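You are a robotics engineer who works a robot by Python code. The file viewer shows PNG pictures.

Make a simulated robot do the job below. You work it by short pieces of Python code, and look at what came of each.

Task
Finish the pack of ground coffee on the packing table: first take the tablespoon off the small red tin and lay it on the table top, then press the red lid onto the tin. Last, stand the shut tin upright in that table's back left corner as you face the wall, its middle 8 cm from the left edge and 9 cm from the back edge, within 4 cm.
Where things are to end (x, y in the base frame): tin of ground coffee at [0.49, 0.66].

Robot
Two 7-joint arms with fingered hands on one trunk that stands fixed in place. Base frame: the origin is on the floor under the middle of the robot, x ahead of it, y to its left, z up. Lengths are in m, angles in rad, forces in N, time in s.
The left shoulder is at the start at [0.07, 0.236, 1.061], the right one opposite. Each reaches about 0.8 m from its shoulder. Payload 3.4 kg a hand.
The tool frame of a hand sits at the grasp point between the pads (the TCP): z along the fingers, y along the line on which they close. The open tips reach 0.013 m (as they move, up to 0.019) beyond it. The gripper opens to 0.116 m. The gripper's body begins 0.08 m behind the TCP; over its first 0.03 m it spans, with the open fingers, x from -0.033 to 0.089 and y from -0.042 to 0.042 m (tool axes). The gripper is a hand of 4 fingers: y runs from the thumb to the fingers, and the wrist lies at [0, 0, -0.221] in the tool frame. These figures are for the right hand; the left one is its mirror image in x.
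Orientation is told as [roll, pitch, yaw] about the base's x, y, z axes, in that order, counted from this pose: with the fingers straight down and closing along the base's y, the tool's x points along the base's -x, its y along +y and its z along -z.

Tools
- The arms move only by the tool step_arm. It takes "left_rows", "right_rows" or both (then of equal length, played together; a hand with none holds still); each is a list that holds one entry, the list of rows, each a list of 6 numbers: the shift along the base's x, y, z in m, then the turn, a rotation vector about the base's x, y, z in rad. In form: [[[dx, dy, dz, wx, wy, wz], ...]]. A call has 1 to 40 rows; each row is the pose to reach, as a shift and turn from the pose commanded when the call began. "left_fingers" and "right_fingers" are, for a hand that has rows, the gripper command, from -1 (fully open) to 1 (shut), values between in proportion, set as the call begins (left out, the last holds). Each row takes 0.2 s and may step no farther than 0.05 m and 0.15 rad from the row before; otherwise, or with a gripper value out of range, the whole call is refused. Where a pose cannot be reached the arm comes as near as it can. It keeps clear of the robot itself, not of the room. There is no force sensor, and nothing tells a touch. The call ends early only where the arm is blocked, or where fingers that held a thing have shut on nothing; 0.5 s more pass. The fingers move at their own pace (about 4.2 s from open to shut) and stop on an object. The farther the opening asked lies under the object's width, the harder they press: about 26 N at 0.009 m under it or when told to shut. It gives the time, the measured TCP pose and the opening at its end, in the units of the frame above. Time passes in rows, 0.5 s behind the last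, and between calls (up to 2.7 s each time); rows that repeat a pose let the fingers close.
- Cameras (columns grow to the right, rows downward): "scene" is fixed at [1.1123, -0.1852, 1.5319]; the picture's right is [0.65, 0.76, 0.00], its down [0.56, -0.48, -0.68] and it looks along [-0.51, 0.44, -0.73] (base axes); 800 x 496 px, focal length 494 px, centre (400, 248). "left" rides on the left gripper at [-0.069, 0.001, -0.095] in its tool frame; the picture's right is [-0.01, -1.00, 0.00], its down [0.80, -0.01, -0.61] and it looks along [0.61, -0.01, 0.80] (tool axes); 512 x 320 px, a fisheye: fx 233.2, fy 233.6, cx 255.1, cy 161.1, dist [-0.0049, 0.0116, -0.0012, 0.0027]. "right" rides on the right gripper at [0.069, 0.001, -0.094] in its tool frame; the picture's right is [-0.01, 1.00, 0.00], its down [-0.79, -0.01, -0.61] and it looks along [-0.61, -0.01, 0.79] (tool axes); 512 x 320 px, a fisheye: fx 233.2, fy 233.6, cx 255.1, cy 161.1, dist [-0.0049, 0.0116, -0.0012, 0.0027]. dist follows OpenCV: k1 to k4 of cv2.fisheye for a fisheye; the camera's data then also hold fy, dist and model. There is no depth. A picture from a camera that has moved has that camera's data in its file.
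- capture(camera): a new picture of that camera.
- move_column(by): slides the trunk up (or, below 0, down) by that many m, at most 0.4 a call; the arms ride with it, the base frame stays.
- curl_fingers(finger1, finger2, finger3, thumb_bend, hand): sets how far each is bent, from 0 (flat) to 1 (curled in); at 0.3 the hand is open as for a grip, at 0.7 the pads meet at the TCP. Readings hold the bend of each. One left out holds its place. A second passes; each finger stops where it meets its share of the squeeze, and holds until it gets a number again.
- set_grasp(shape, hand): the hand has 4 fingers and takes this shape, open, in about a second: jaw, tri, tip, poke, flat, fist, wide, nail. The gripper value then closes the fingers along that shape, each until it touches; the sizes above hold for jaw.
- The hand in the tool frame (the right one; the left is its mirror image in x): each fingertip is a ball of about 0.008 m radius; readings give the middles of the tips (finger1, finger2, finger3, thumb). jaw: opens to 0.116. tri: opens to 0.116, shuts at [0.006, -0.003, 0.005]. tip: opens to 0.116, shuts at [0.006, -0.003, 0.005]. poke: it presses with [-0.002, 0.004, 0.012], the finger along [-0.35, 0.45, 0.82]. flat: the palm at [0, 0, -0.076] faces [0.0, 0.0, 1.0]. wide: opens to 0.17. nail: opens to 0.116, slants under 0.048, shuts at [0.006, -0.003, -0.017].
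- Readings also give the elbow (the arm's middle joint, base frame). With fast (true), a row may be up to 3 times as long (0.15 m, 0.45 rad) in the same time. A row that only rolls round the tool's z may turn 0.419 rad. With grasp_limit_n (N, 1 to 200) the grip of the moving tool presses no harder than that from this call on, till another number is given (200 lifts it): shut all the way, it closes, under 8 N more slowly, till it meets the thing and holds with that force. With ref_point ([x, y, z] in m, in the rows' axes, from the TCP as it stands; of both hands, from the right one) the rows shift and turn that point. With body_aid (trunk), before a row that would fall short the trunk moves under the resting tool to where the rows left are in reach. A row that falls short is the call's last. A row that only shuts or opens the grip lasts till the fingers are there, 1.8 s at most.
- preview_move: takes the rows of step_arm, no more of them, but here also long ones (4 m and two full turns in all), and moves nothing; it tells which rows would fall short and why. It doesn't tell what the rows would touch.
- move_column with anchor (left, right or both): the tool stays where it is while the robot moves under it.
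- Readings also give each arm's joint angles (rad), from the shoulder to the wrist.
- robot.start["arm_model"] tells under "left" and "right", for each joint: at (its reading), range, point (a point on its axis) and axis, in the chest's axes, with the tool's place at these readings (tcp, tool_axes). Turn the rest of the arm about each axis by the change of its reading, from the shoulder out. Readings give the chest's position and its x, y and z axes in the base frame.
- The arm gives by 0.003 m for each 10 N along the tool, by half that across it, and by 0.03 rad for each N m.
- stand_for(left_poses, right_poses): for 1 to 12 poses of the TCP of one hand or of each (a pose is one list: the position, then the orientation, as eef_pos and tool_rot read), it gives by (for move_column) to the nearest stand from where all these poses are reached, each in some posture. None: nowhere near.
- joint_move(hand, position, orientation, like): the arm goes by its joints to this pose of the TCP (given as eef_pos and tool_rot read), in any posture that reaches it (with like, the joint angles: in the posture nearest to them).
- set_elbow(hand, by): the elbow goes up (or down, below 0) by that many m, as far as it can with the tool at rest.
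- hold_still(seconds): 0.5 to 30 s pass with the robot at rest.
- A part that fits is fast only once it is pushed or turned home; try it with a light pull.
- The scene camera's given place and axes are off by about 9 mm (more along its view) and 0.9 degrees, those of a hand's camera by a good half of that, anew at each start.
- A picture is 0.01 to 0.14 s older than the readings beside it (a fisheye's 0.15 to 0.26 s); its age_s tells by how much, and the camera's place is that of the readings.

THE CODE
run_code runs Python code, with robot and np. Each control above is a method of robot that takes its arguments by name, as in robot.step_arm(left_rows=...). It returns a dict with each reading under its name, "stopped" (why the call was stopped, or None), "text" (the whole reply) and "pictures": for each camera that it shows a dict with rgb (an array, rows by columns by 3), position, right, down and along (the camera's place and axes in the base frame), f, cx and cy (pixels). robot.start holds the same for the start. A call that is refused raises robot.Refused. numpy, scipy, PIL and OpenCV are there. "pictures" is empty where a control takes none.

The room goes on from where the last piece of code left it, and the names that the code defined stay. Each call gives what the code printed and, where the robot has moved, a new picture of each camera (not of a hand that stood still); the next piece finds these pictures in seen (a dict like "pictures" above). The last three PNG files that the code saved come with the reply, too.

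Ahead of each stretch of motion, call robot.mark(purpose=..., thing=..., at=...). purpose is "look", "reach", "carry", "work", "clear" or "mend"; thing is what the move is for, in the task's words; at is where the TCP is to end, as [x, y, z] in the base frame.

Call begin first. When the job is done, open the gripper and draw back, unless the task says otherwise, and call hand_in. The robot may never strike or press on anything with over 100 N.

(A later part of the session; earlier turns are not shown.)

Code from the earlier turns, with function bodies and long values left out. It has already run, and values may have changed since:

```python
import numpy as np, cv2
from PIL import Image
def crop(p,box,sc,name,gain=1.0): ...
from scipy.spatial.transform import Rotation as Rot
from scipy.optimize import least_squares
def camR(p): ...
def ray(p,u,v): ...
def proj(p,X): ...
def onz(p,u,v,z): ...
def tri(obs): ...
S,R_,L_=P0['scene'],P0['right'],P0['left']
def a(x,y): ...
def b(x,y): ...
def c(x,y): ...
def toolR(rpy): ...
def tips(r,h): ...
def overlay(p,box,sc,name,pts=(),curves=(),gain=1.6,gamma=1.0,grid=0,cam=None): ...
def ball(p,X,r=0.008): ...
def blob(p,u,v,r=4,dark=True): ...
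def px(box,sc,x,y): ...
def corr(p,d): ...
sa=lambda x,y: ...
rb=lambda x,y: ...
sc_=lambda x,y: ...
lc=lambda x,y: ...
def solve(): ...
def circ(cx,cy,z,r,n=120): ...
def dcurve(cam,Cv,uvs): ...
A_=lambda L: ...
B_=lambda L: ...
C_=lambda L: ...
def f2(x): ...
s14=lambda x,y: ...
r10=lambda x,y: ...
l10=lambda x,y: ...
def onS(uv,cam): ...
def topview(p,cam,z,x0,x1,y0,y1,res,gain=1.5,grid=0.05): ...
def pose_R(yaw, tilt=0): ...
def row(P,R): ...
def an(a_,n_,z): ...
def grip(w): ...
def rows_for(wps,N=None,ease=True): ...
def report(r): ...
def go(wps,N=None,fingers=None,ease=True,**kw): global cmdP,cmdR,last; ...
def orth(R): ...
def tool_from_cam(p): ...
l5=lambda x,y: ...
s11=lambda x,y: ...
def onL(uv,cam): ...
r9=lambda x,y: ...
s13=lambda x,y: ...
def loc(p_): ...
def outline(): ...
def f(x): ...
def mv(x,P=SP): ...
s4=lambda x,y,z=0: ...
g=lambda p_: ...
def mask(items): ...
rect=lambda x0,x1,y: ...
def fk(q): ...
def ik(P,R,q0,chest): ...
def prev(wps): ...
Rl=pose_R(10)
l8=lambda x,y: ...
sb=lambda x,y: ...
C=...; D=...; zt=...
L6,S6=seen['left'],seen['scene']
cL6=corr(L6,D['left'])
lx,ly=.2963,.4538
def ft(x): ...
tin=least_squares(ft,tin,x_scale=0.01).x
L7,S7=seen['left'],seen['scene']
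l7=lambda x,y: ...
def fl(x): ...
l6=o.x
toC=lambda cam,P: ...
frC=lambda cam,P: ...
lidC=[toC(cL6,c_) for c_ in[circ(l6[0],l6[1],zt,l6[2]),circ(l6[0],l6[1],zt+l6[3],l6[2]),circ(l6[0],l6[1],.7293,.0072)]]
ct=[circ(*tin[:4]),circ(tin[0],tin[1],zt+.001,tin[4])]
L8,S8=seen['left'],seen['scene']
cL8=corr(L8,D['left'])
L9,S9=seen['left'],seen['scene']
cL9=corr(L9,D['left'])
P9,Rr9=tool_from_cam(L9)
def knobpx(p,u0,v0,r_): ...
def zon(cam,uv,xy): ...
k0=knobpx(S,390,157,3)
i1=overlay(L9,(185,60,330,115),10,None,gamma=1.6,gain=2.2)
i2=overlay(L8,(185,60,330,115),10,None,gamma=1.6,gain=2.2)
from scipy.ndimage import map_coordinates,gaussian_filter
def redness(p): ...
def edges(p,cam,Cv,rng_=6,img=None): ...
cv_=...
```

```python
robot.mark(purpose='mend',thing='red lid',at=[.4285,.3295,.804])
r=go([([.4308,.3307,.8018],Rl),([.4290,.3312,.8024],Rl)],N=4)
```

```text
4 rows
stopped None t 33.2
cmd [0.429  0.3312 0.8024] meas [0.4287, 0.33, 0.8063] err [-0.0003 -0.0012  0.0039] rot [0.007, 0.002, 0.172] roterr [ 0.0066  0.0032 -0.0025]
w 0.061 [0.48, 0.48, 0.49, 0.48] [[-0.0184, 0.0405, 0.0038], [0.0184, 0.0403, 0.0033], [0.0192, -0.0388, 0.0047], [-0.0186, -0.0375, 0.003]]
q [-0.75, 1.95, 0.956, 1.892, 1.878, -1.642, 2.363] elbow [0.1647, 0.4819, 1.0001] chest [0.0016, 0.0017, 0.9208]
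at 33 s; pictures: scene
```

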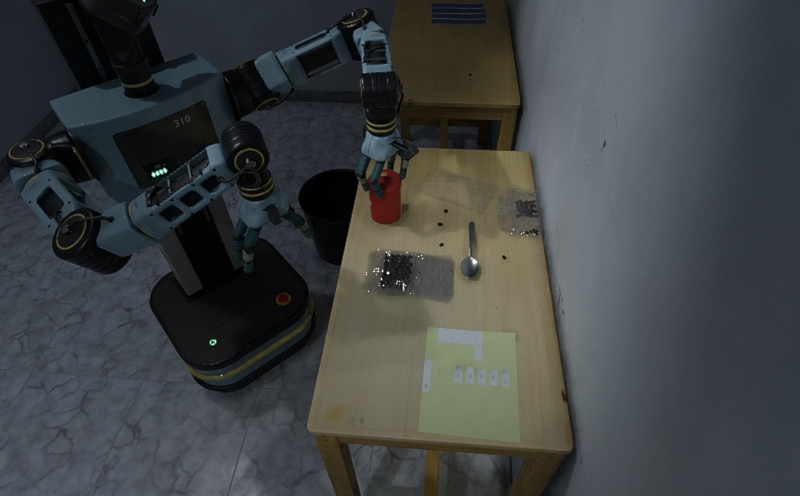

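```python
def lidfit(p_):
    cam=corr(p_,D['left']);top=frC(cam,lidC[1]);E=edges(p_,cam,top,8);m=(E[:,1]>112)&(E[:,2]>.08)
    im=p_['rgb'].astype(float);E2=edges(p_,cam,top,4,gaussian_filter(im[...,0]-im[...,1],.7));m2=(E2[:,1]<95)
    pts=np.r_[E[m,:2],E2[m2,:2]];c0_=top[:-1].mean(0)
    Ek=edges(p_,cam,frC(cam,lidC[2]),7,gaussian_filter(im[...,1],.6));Ek=Ek[Ek[:,1]>174,:2]
    o=least_squares(lambda x:np.r_[dcurve(cam,cv_(x,l6[2],0),pts),dcurve(cam,cv_(x,.0068,.0178),Ek)*.5],np.r_[c0_,0,0],x_scale=.01,loss='soft_l1',f_scale=.5)
    return o.x
def tinfit(p_):
    cam=corr(p_,D['left']);B=circ(tin[0],tin[1],zt+.001,.0363);E=edges(p_,cam,B,5);P=proj(cam,B)[:-1];m=P[:,1]<P[:,1].min()+14
    return least_squares(lambda x:dcurve(cam,circ(x[0],x[1],zt+.001,.0363),E[m,:2]),tin[:2],x_scale=.01,loss='soft_l1',f_scale=.5).x
L10,S10=seen['left'],seen['scene']
for p_ in(L7,L8,L9,L10):
    x=lidfit(p_);t_=tinfit(p_);print(x[:3],np.degrees(x[3:]),'tin',t_,'off',x[:2]-t_,'tcp',tool_from_cam(p_)[0])
k=knobpx(S10,384,175,3);print(k,zon(C['S'],k,tin[:2]))
Image.fromarray(np.hstack([overlay(p_,(358,155,412,230),12,None,cam=C['S'],gamma=.9,gain=2) for p_ in(S9,S10)])).save('b.png')
cam=corr(L10,D['left']);_=overlay(L10,(160,30,350,215),6,'a.png',curves=[frC(cam,c_) for c_ in lidC][1:]+ct[1:],cam=cam,gamma=1,gain=1.8)
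```

```text
[0.4278 0.333  0.8294] [-1.2513  0.714 ] tin [0.4297 0.3312] off [-0.0019  0.0018] tcp [0.4273 0.3326 0.8304]
[0.4306 0.3305 0.8079] [-1.402   0.6592] tin [0.4294 0.3322] off [ 0.0012 -0.0017] tcp [0.4301 0.3302 0.8091]
[0.4299 0.3292 0.8036] [0.6739 4.0924] tin [0.4279 0.3312] off [ 0.002 -0.002] tcp [0.4289 0.329  0.8033]
[0.4298 0.331  0.8056] [-0.4541  2.7155] tin [0.4288 0.331 ] off [0.001  0.0001] tcp [0.4289 0.3309 0.8059]
(np.float64(383.09002614867387), np.float64(173.82704519985057)) [0.4283 0.3301 0.8221]
at 33 s; pictures: b.png, a.png
```

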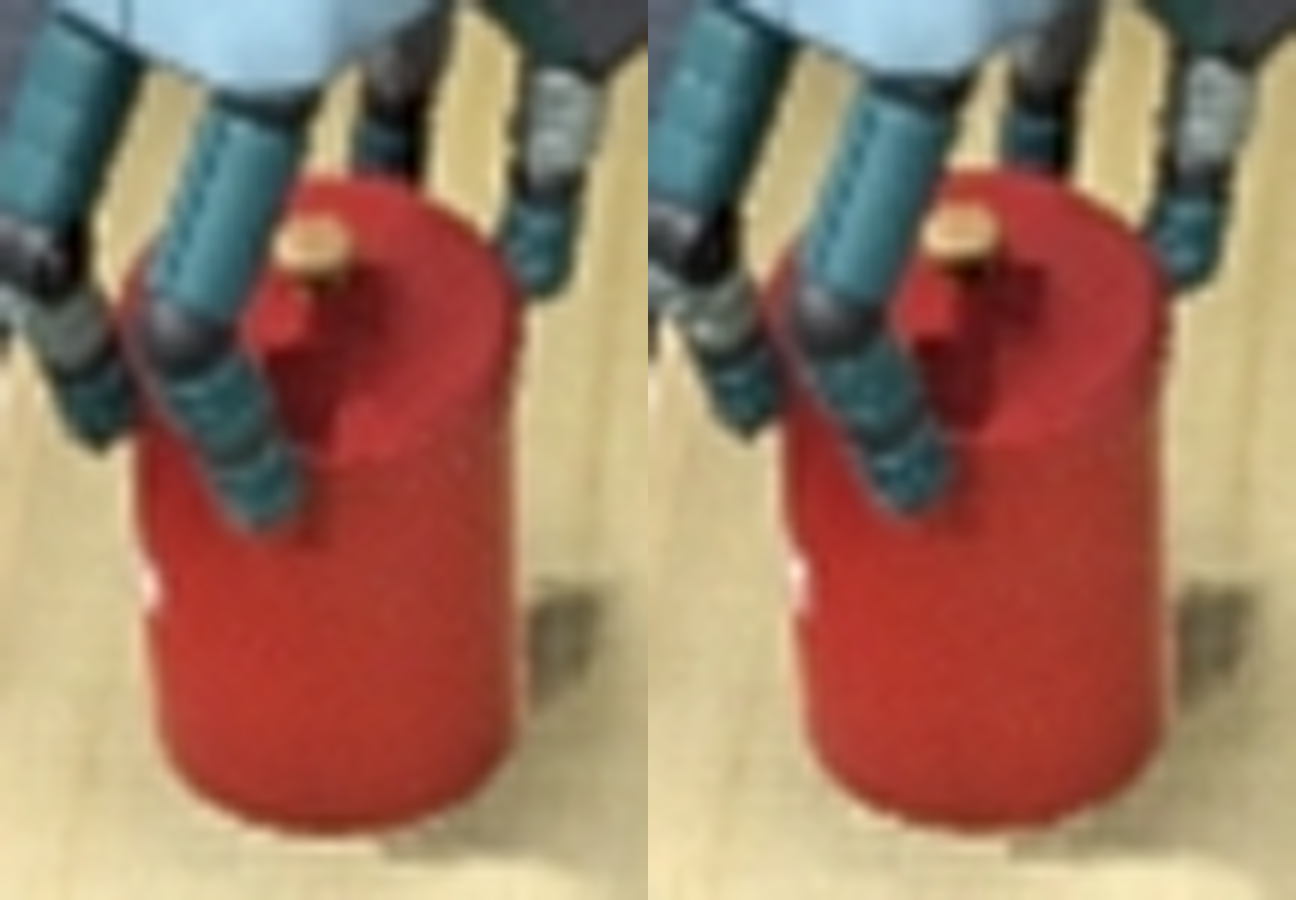

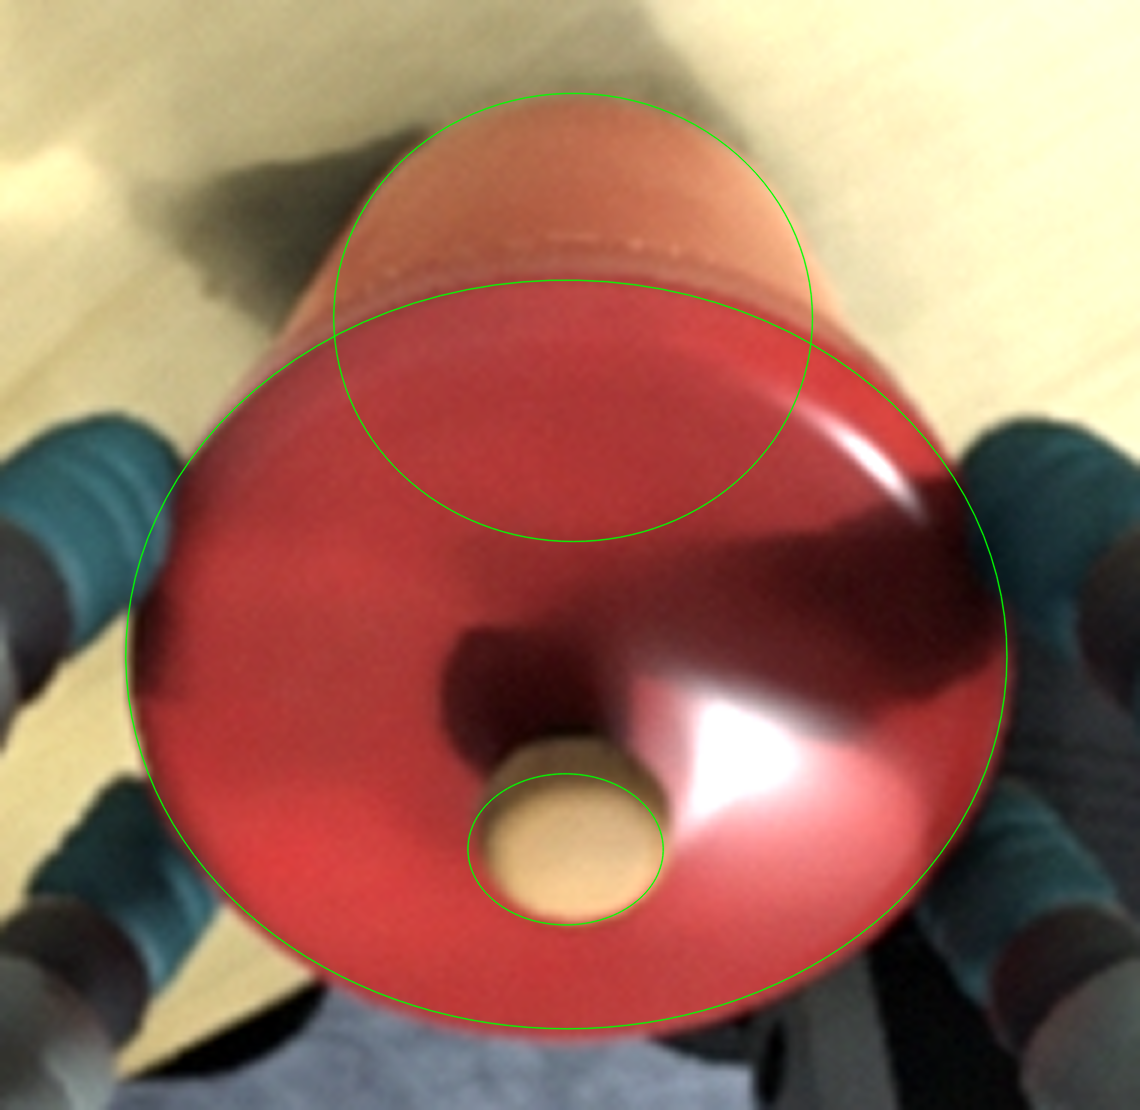

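```python
Rl2=Rot.from_rotvec(np.radians([1.2,-2.3,0])).as_matrix()@Rl
r=go([([.4293,.3316,.8095],Rl2)],N=3)
L11=robot.capture(camera='left')['pictures']['left'];S11=robot.capture(camera='scene')['pictures']['scene']
def look(Lp,Sp,Sprev,v0=174):
    x=lidfit(Lp);t_=tinfit(Lp);print('lid',x[:3],np.degrees(x[3:]),'tin',t_,'off',x[:2]-t_,'tcp',tool_from_cam(Lp)[0])
    k=knobpx(Sp,384,v0,4);print(k,zon(C['S'],k,tin[:2]))
    Image.fromarray(np.hstack([overlay(p_,(358,155,412,230),12,None,cam=C['S'],gamma=.9,gain=2) for p_ in(Sprev,Sp)])).save('b.png')
    cam=corr(Lp,D['left']);overlay(Lp,(160,30,350,215),6,'a.png',curves=[cv_(x,l6[2],0),circ(x[0],x[1],zt+.001,.0363)],cam=cam,gamma=1,gain=1.8)
look(L11,S11,S10,173)
```

```text
3 rows
stopped None t 34.2
cmd [0.4293 0.3316 0.8095] meas [0.4283, 0.3311, 0.8094] err [-0.001  -0.0005 -0.0001] rot [0.013, -0.042, 0.172] roterr [-0.0009  0.001  -0.0023]
w 0.061 [0.48, 0.48, 0.49, 0.48] [[-0.0184, 0.0405, 0.0038], [0.0184, 0.0403, 0.0033], [0.0192, -0.0388, 0.0047], [-0.0186, -0.0375, 0.003]]
q [-0.726, 1.929, 0.958, 1.932, 1.847, -1.637, 2.384] elbow [0.1571, 0.4853, 0.9984] chest [0.0021, 0.002, 0.9209]
lid [0.4295 0.3302 0.8091] [ 0.0631 -0.466 ] tin [0.43   0.3301] off [-0.0006  0.0001] tcp [0.4287 0.33   0.8097]
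(np.float64(382.722744475644), np.float64(172.3103406177512)) [0.4279 0.3296 0.8264]
at 34 s; pictures: scene, left, b.png, a.png
```

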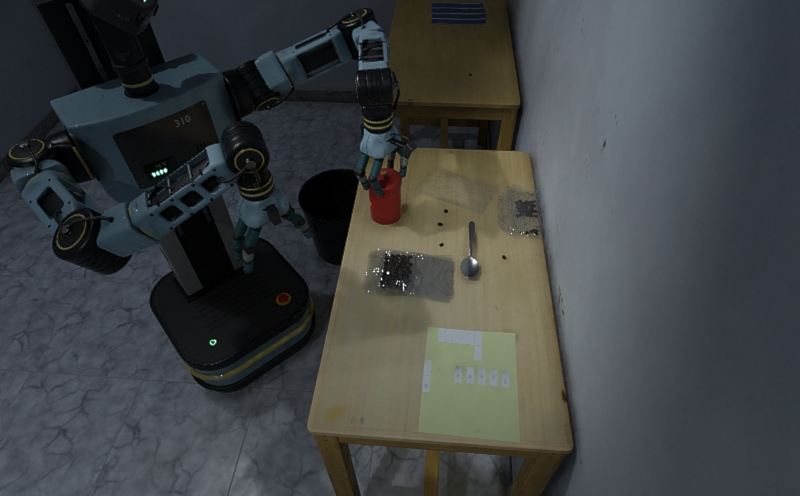

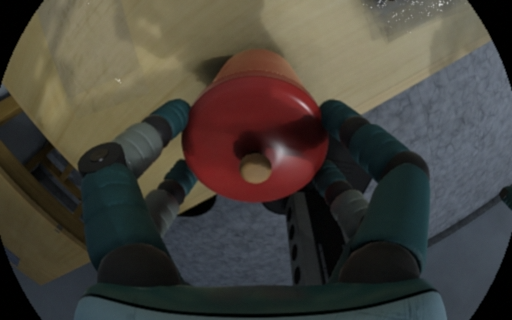

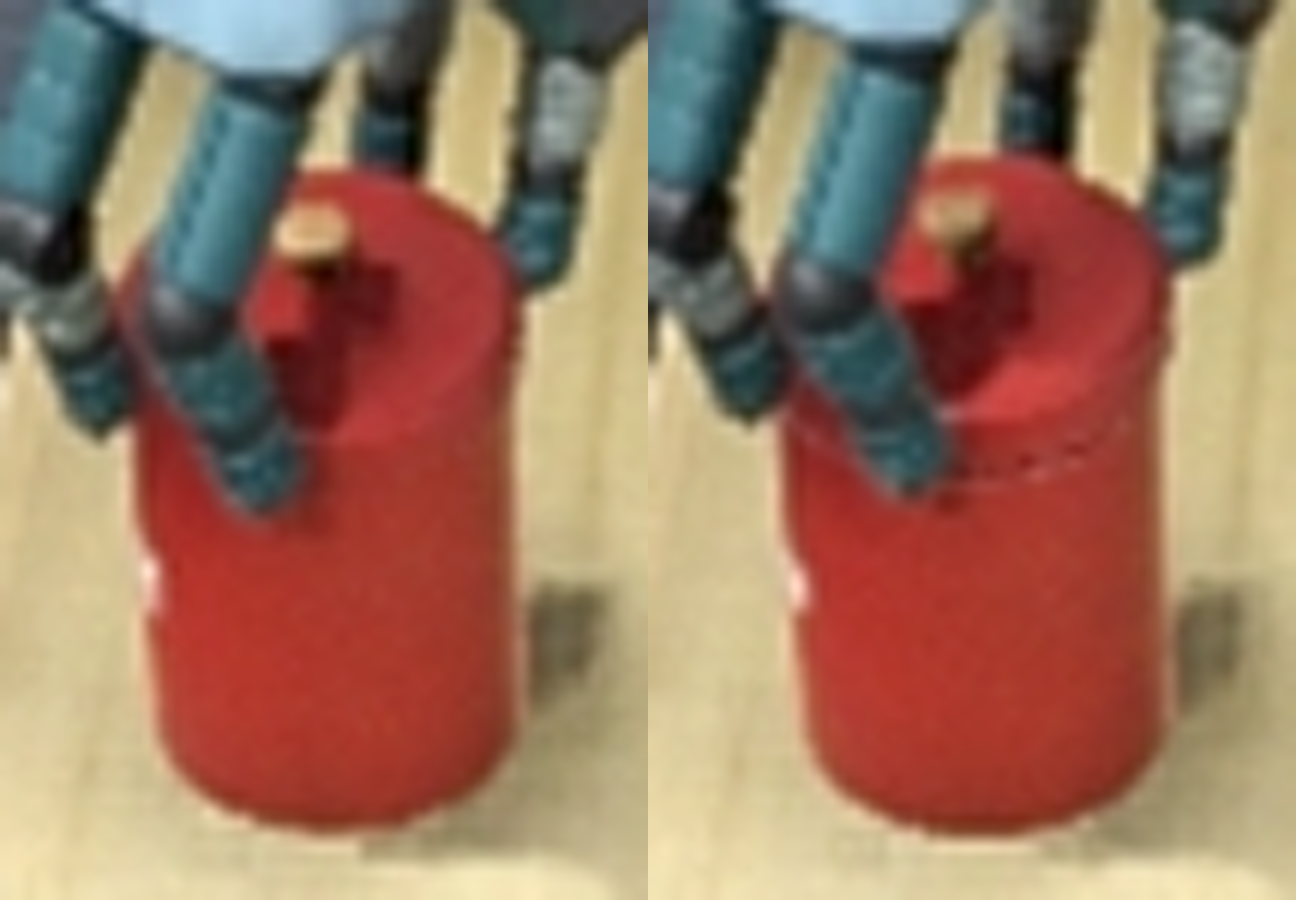

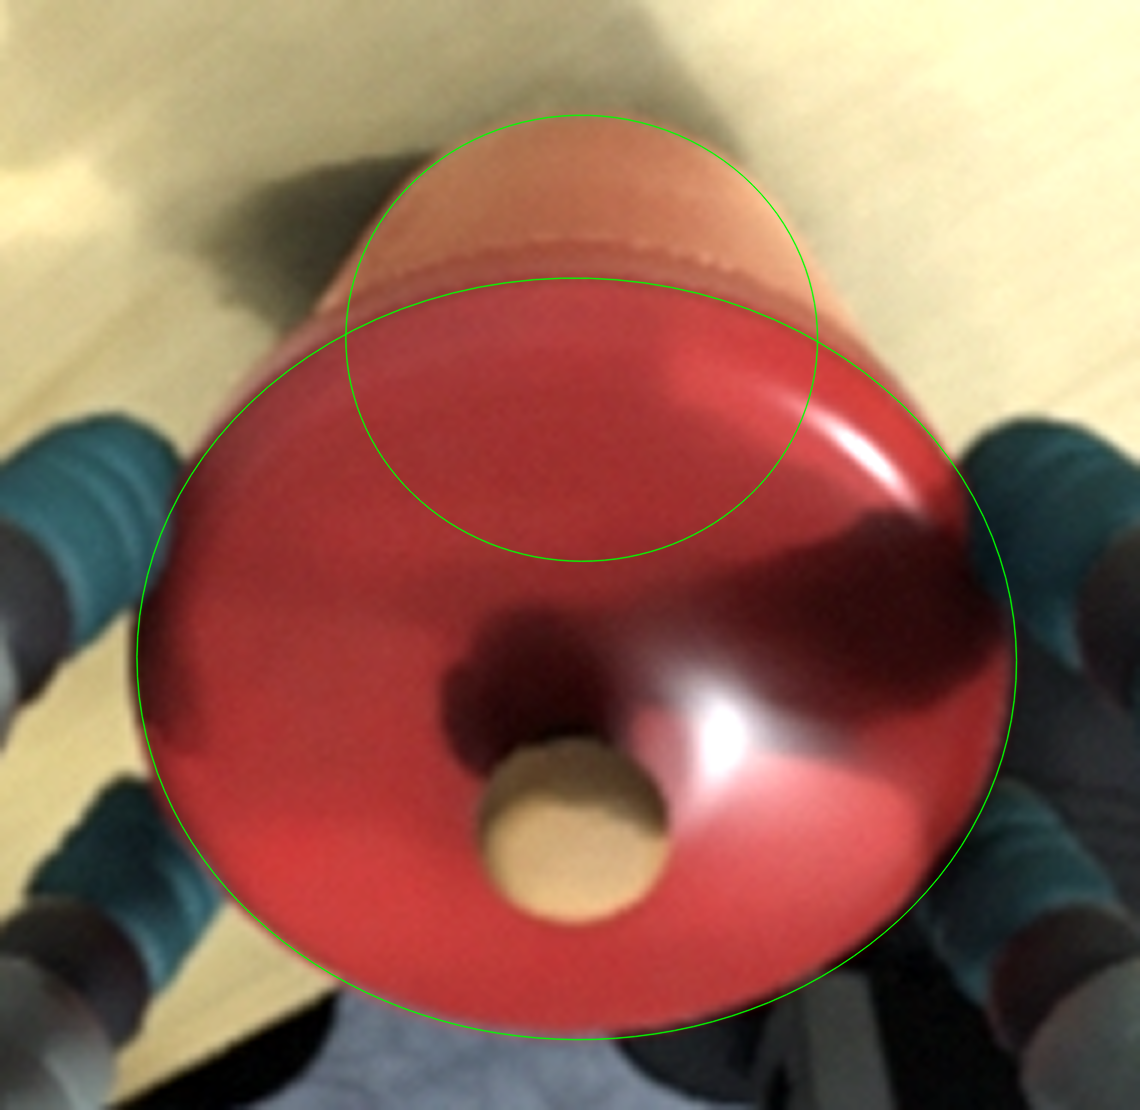

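```python
robot.mark(purpose='work',thing='red lid',at=[.4285,.3305,.797])
r=go([([.4294,.3315,.7965],Rl2)],N=6)
L12=robot.capture(camera='left')['pictures']['left'];S12=robot.capture(camera='scene')['pictures']['scene'];look(L12,S12,S11,175)
```

```text
6 rows
stopped None t 35.7
cmd [0.4294 0.3315 0.7965] meas [0.4304, 0.3281, 0.8054] err [ 0.001  -0.0034  0.0089] rot [-0.005, -0.048, 0.172] roterr [-0.0175 -0.008  -0.0031]
w 0.0608 [0.48, 0.48, 0.49, 0.48] [[-0.0184, 0.0405, 0.0038], [0.0184, 0.0403, 0.0033], [0.0188, -0.0383, 0.0034], [-0.0186, -0.0375, 0.003]]
q [-0.733, 1.913, 0.949, 1.936, 1.843, -1.614, 2.375] elbow [0.1599, 0.4872, 0.9933] chest [-0.0003, 0.0008, 0.9202]
lid [0.4295 0.3303 0.8048] [-2.4235  0.5583] tin [0.4303 0.3307] off [-0.0008 -0.0004] tcp [0.4287 0.3299 0.8046]
(np.float64(382.6663655525444), np.float64(173.51761517615176)) [0.4278 0.3294 0.8231]
at 36 s; pictures: scene, left, b.png, a.png
```

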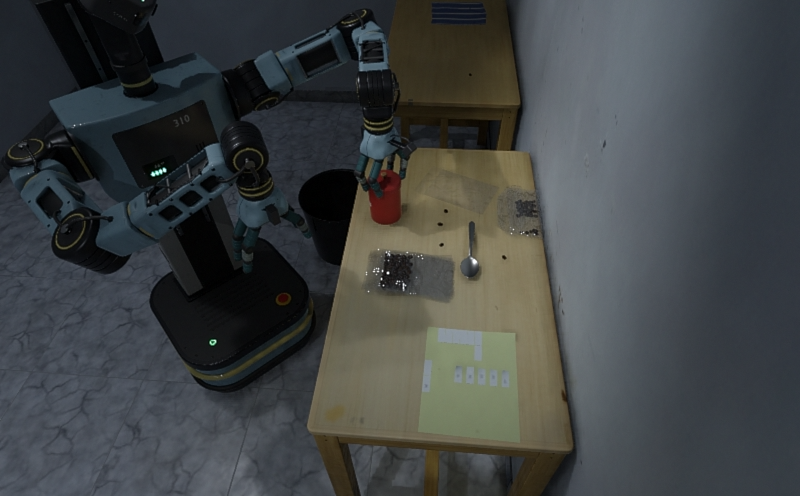

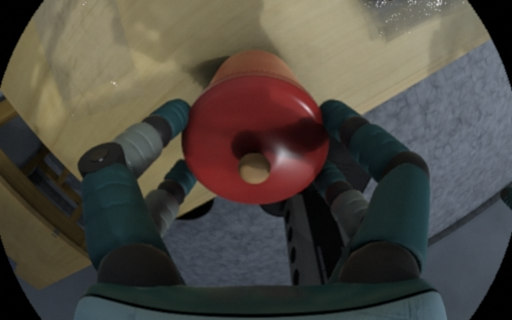

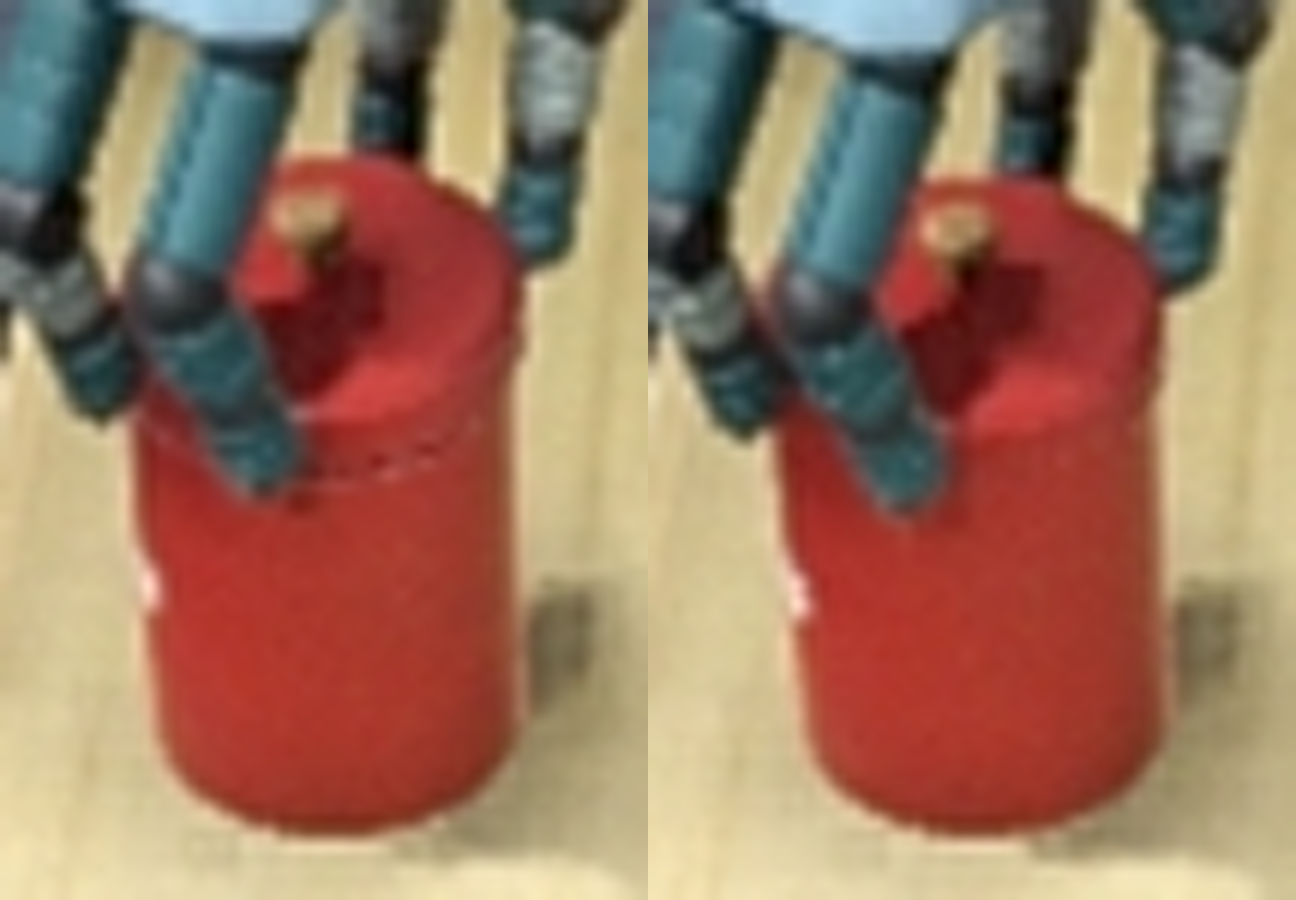

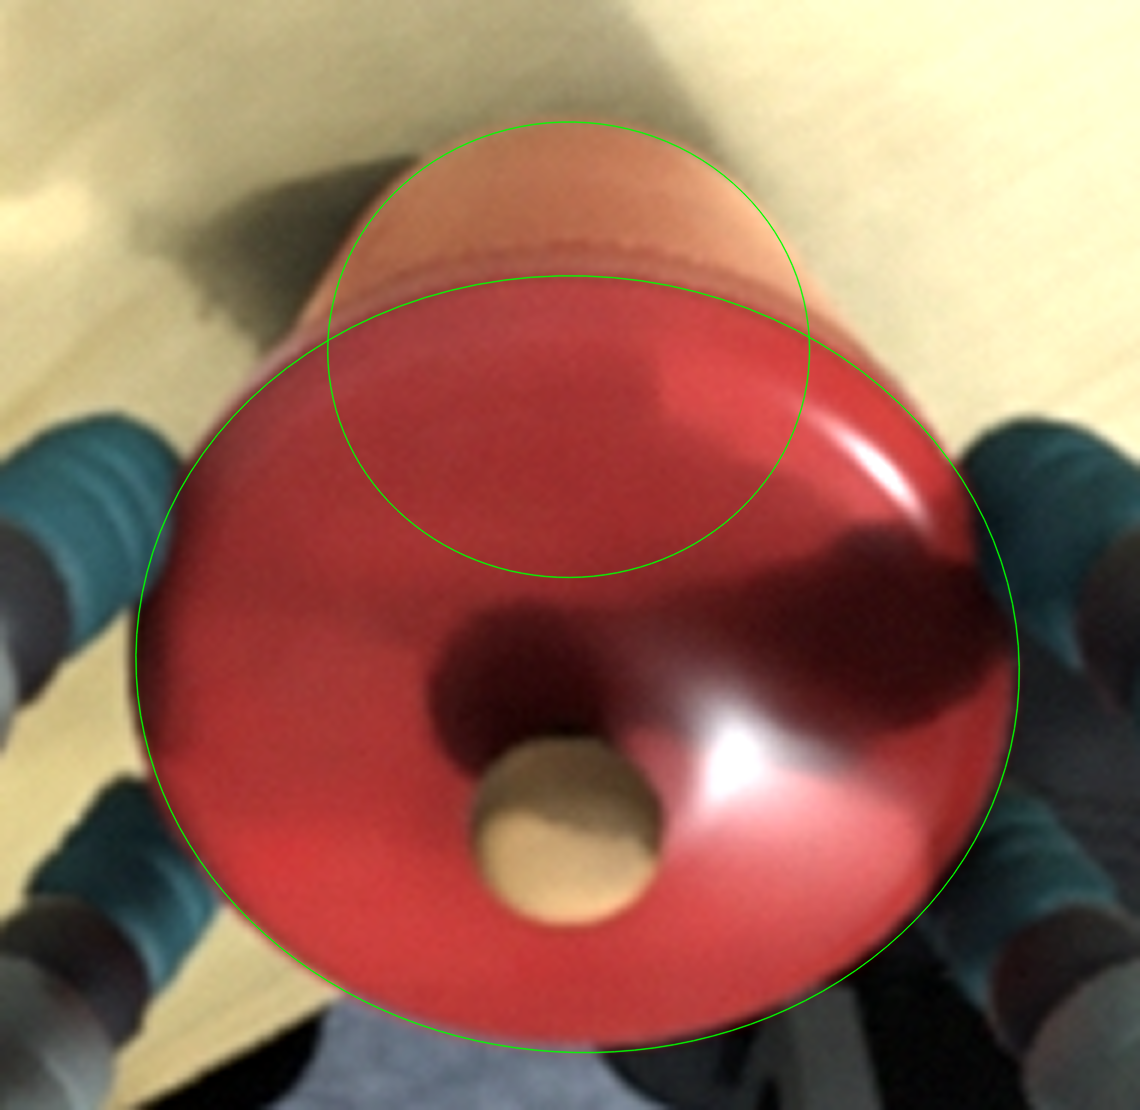

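```python
robot.mark(purpose='mend',thing='red lid',at=[.4295,.329,.799])
Rh=Rot.from_rotvec([-.035,-.02,0]).as_matrix()@Rl2;Rl3=Rot.from_rotvec([.008,-.008,0]).as_matrix()@Rl2
Qr=[row([.4294,.3314,.802],Rot.from_rotvec([-.02,-.012,0]).as_matrix()@Rl2),row([.4295,.3313,.8052],Rh),row([.4299,.3306,.8052],Rh),row([.4302,.3300,.8048],Rh),row([.4302,.3299,.8035],Rot.from_rotvec([-.025,-.017,0]).as_matrix()@Rl2),row([.4302,.3299,.802],Rot.from_rotvec([-.008,-.012,0]).as_matrix()@Rl2),row([.4302,.3299,.800],Rl3),row([.4302,.3299,.798],Rl3)]
r=robot.step_arm(left_rows=[Qr]);cmdP=np.array([.4302,.3299,.798]);cmdR=Rl3;report(r)
L13=robot.capture(camera='left')['pictures']['left'];S13=robot.capture(camera='scene')['pictures']['scene'];look(L13,S13,S12,175)
```

```text
stopped None t 37.7
cmd [0.4302 0.3299 0.798 ] meas [0.4294, 0.3282, 0.8069] err [-0.0008 -0.0017  0.0089] rot [0.002, -0.052, 0.168] roterr [-0.0179 -0.0027 -0.0069]
w 0.0607 [0.48, 0.48, 0.49, 0.48] [[-0.0187, 0.0403, 0.0054], [0.0184, 0.0403, 0.0033], [0.0188, -0.0383, 0.0034], [-0.0186, -0.0375, 0.003]]
q [-0.726, 1.922, 0.942, 1.941, 1.843, -1.611, 2.381] elbow [0.1595, 0.4856, 0.9978] chest [-0.0002, 0.0009, 0.9201]
lid [0.4298 0.33   0.8059] [-2.3088  0.6243] tin [0.4297 0.3322] off [ 0.0001 -0.0022] tcp [0.429  0.3295 0.8056]
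(np.float64(382.4265028521281), np.float64(173.75822729267222)) [0.4275 0.329  0.8224]
at 38 s; pictures: scene, b.png, a.png
```

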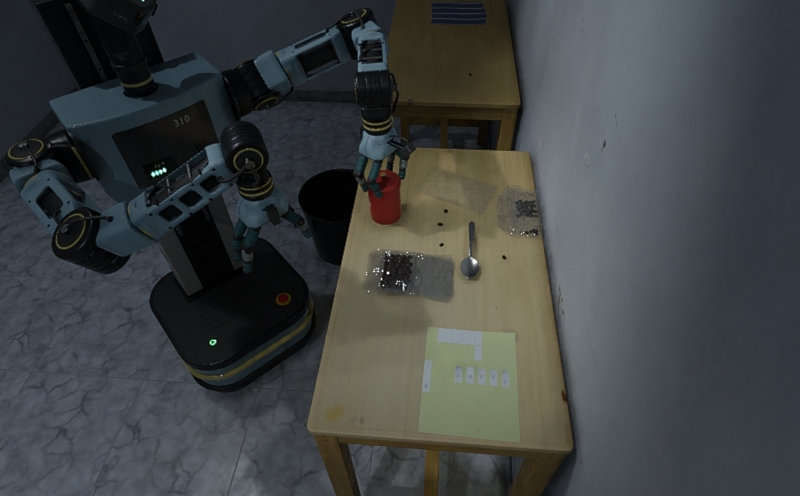

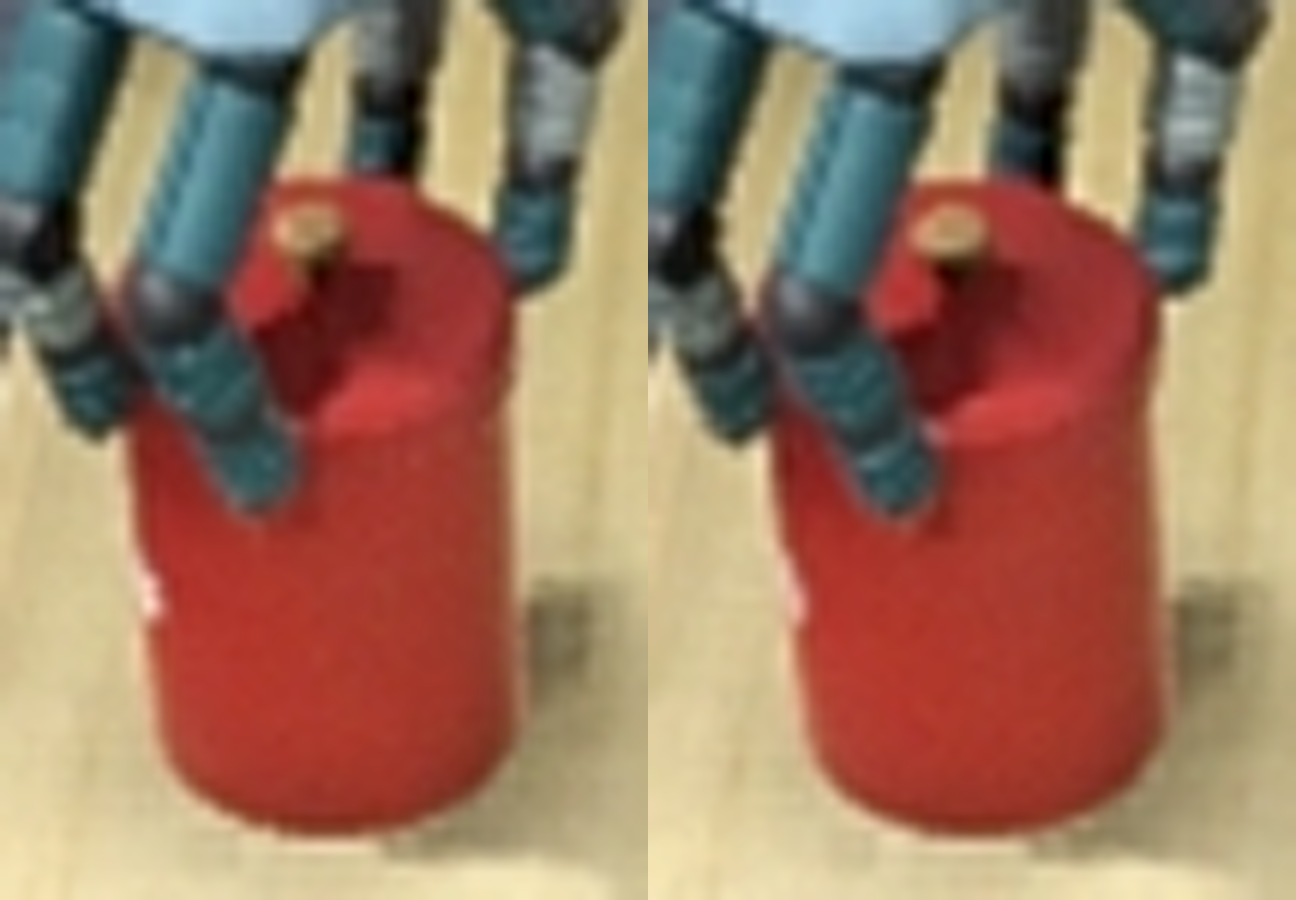

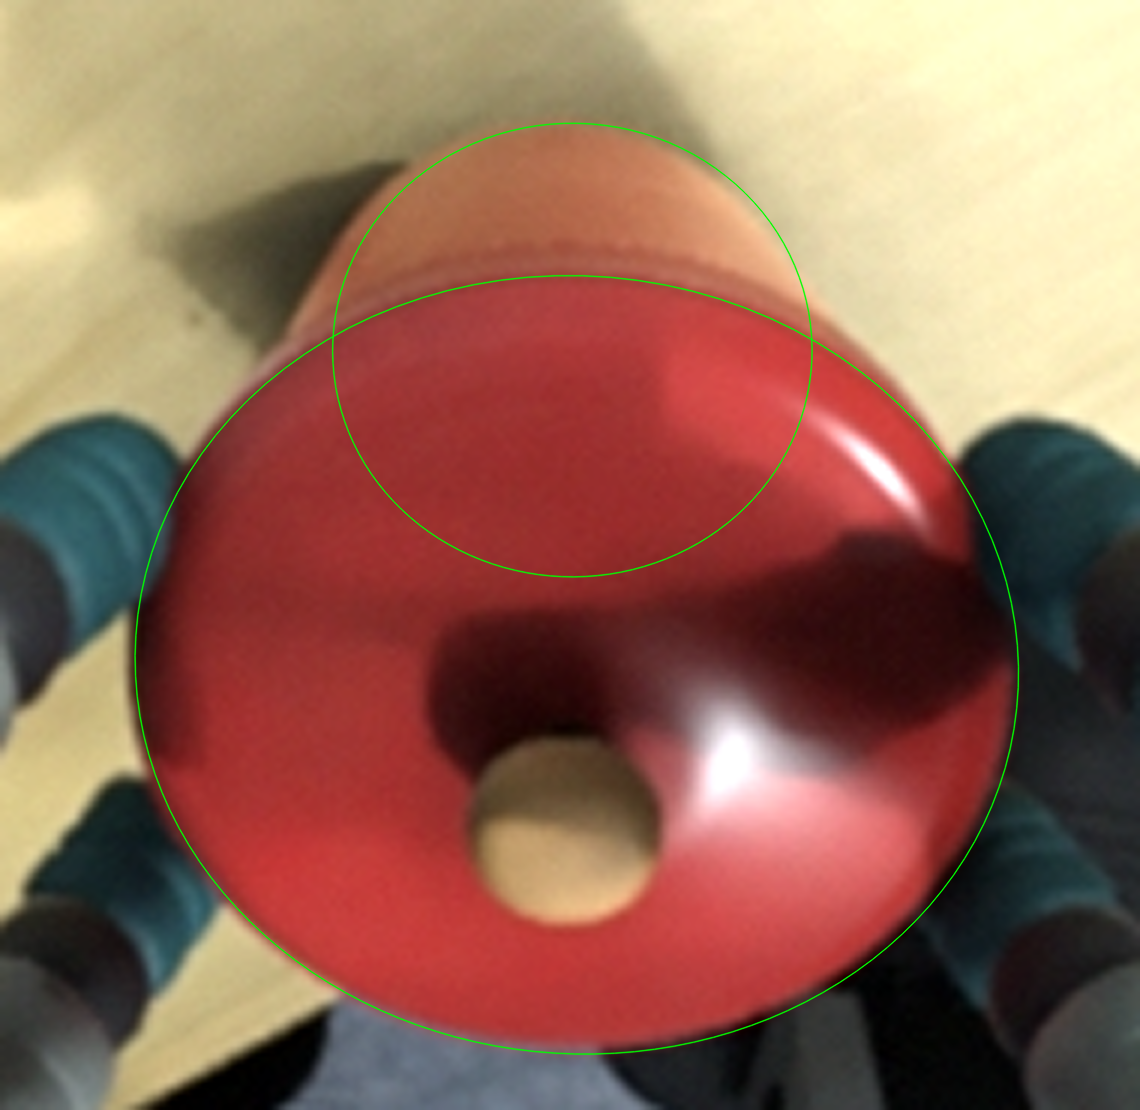

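```python
def rp(roll,pitch): return toolR([np.radians(roll),np.radians(pitch),np.radians(10)])
ex=np.array([np.cos(np.radians(10)),np.sin(np.radians(10)),0]);ey=np.array([-ex[1],ex[0],0])
base=np.array([.4300,.3308,0])
robot.mark(purpose='mend',thing='red lid',at=[.4295,.329,.799])
r=go([([.4302,.3304,.809],Rl3),(base+ex*.0038+[0,0,.8125],rp(.7,2.7))],N=4)
L14=robot.capture(camera='left')['pictures']['left'];S14=robot.capture(camera='scene')['pictures']['scene'];look(L14,S14,S13,173)
```

```text
4 rows
stopped None t 39.0
cmd [0.4337 0.3315 0.8125] meas [0.4339, 0.3307, 0.8137] err [ 0.0002 -0.0008  0.0012] rot [0.01, 0.048, 0.172] roterr [-0.0023  0.0005 -0.0024]
w 0.0608 [0.48, 0.48, 0.49, 0.48] [[-0.0186, 0.0409, 0.0039], [0.0188, 0.0401, 0.0048], [0.0188, -0.0383, 0.0034], [-0.0186, -0.0375, 0.003]]
q [-0.745, 2.009, 0.941, 1.819, 1.936, -1.667, 2.332] elbow [0.1746, 0.4731, 1.0115] chest [0.0021, 0.0009, 0.9213]
lid [0.4336 0.3313 0.8133] [-0.8203  4.2952] tin [0.4286 0.331 ] off [0.005  0.0003] tcp [0.4328 0.3309 0.8138]
(np.float64(384.87599206349205), np.float64(172.42261904761904)) [0.4308 0.3334 0.8258]
at 39 s; pictures: scene, left, b.png, a.png
```

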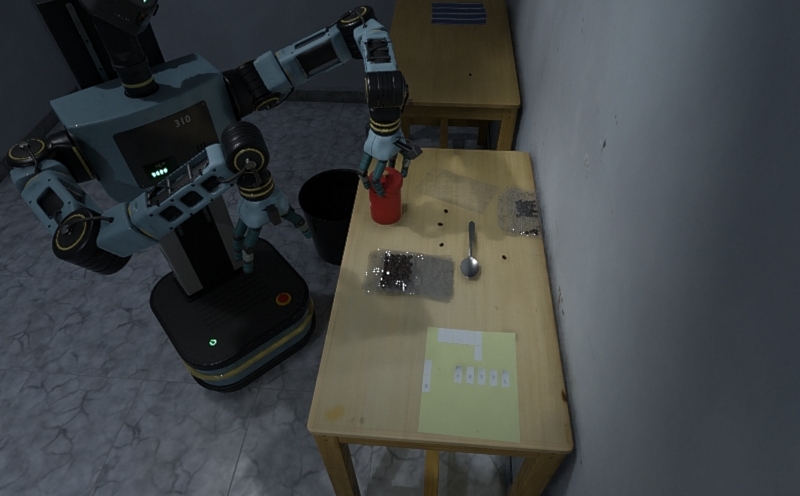

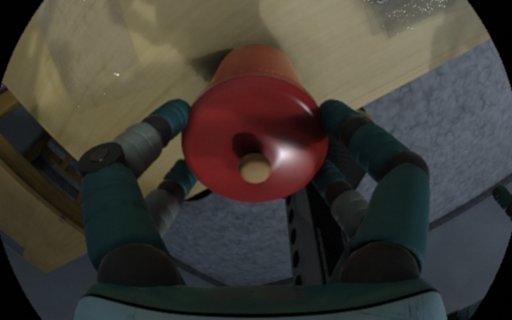

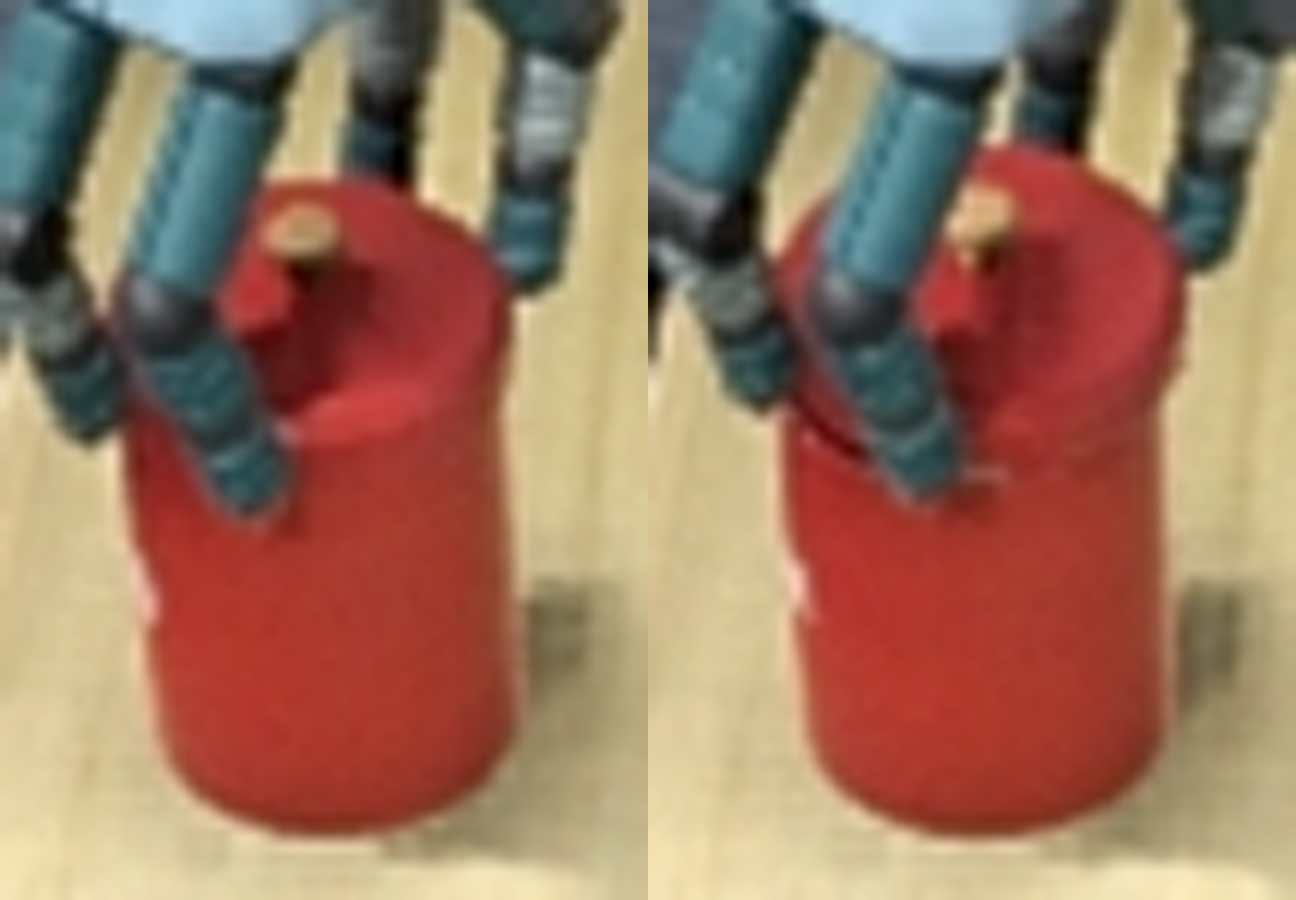

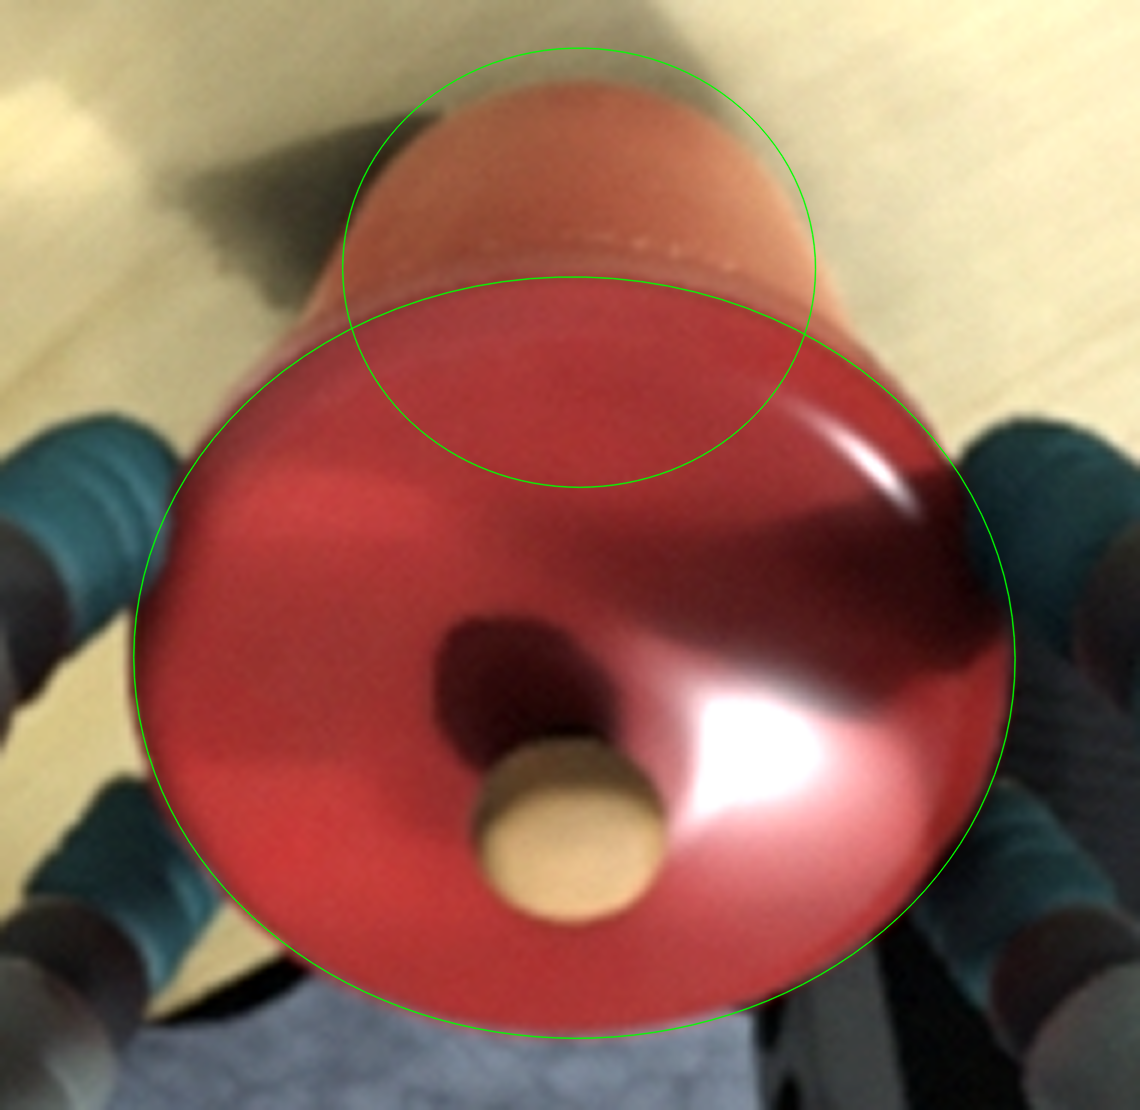

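```python
p0=cmdP*[1,1,0]-ey*.0003
seq=[(0,.8095,3.6),(0,.807,4.2),(-.0015,.807,4.2),(-.0035,.807,4.2),(-.0052,.8068,4.2),(-.0055,.8055,4.0),(-.0055,.804,3.2),(-.0056,.8028,2.0)]
W=[(p0+ex*d+[0,0,z],rp(.9,pt)) for d,z,pt in seq]
r=robot.step_arm(left_rows=[[row(*w) for w in W]]);cmdP,cmdR=W[-1];report(r)
L15=robot.capture(camera='left')['pictures']['left'];S15=robot.capture(camera='scene')['pictures']['scene'];look(L15,S15,S14,174)
```

```text
stopped None t 41.0
cmd [0.4283 0.3302 0.8028] meas [0.4284, 0.3286, 0.8037] err [ 0.0001 -0.0016  0.0009] rot [0.016, 0.032, 0.17] roterr [ 0.0008 -0.0028 -0.0045]
w 0.0608 [0.48, 0.48, 0.49, 0.48] [[-0.0186, 0.0409, 0.0039], [0.0188, 0.0401, 0.0048], [0.0188, -0.0383, 0.0034], [-0.0186, -0.0375, 0.003]]
q [-0.738, 1.981, 0.923, 1.873, 1.908, -1.646, 2.358] elbow [0.1725, 0.4788, 1.0018] chest [0.0021, 0.001, 0.9213]
lid [0.4294 0.3297 0.8032] [-0.4304  3.5485] tin [0.4314 0.3314] off [-0.002  -0.0017] tcp [0.4286 0.3292 0.8037]
(np.float64(382.7389424022017), np.float64(174.70916060546492)) [0.4278 0.3294 0.8197]
at 41 s; pictures: scene, left, b.png, a.png
```

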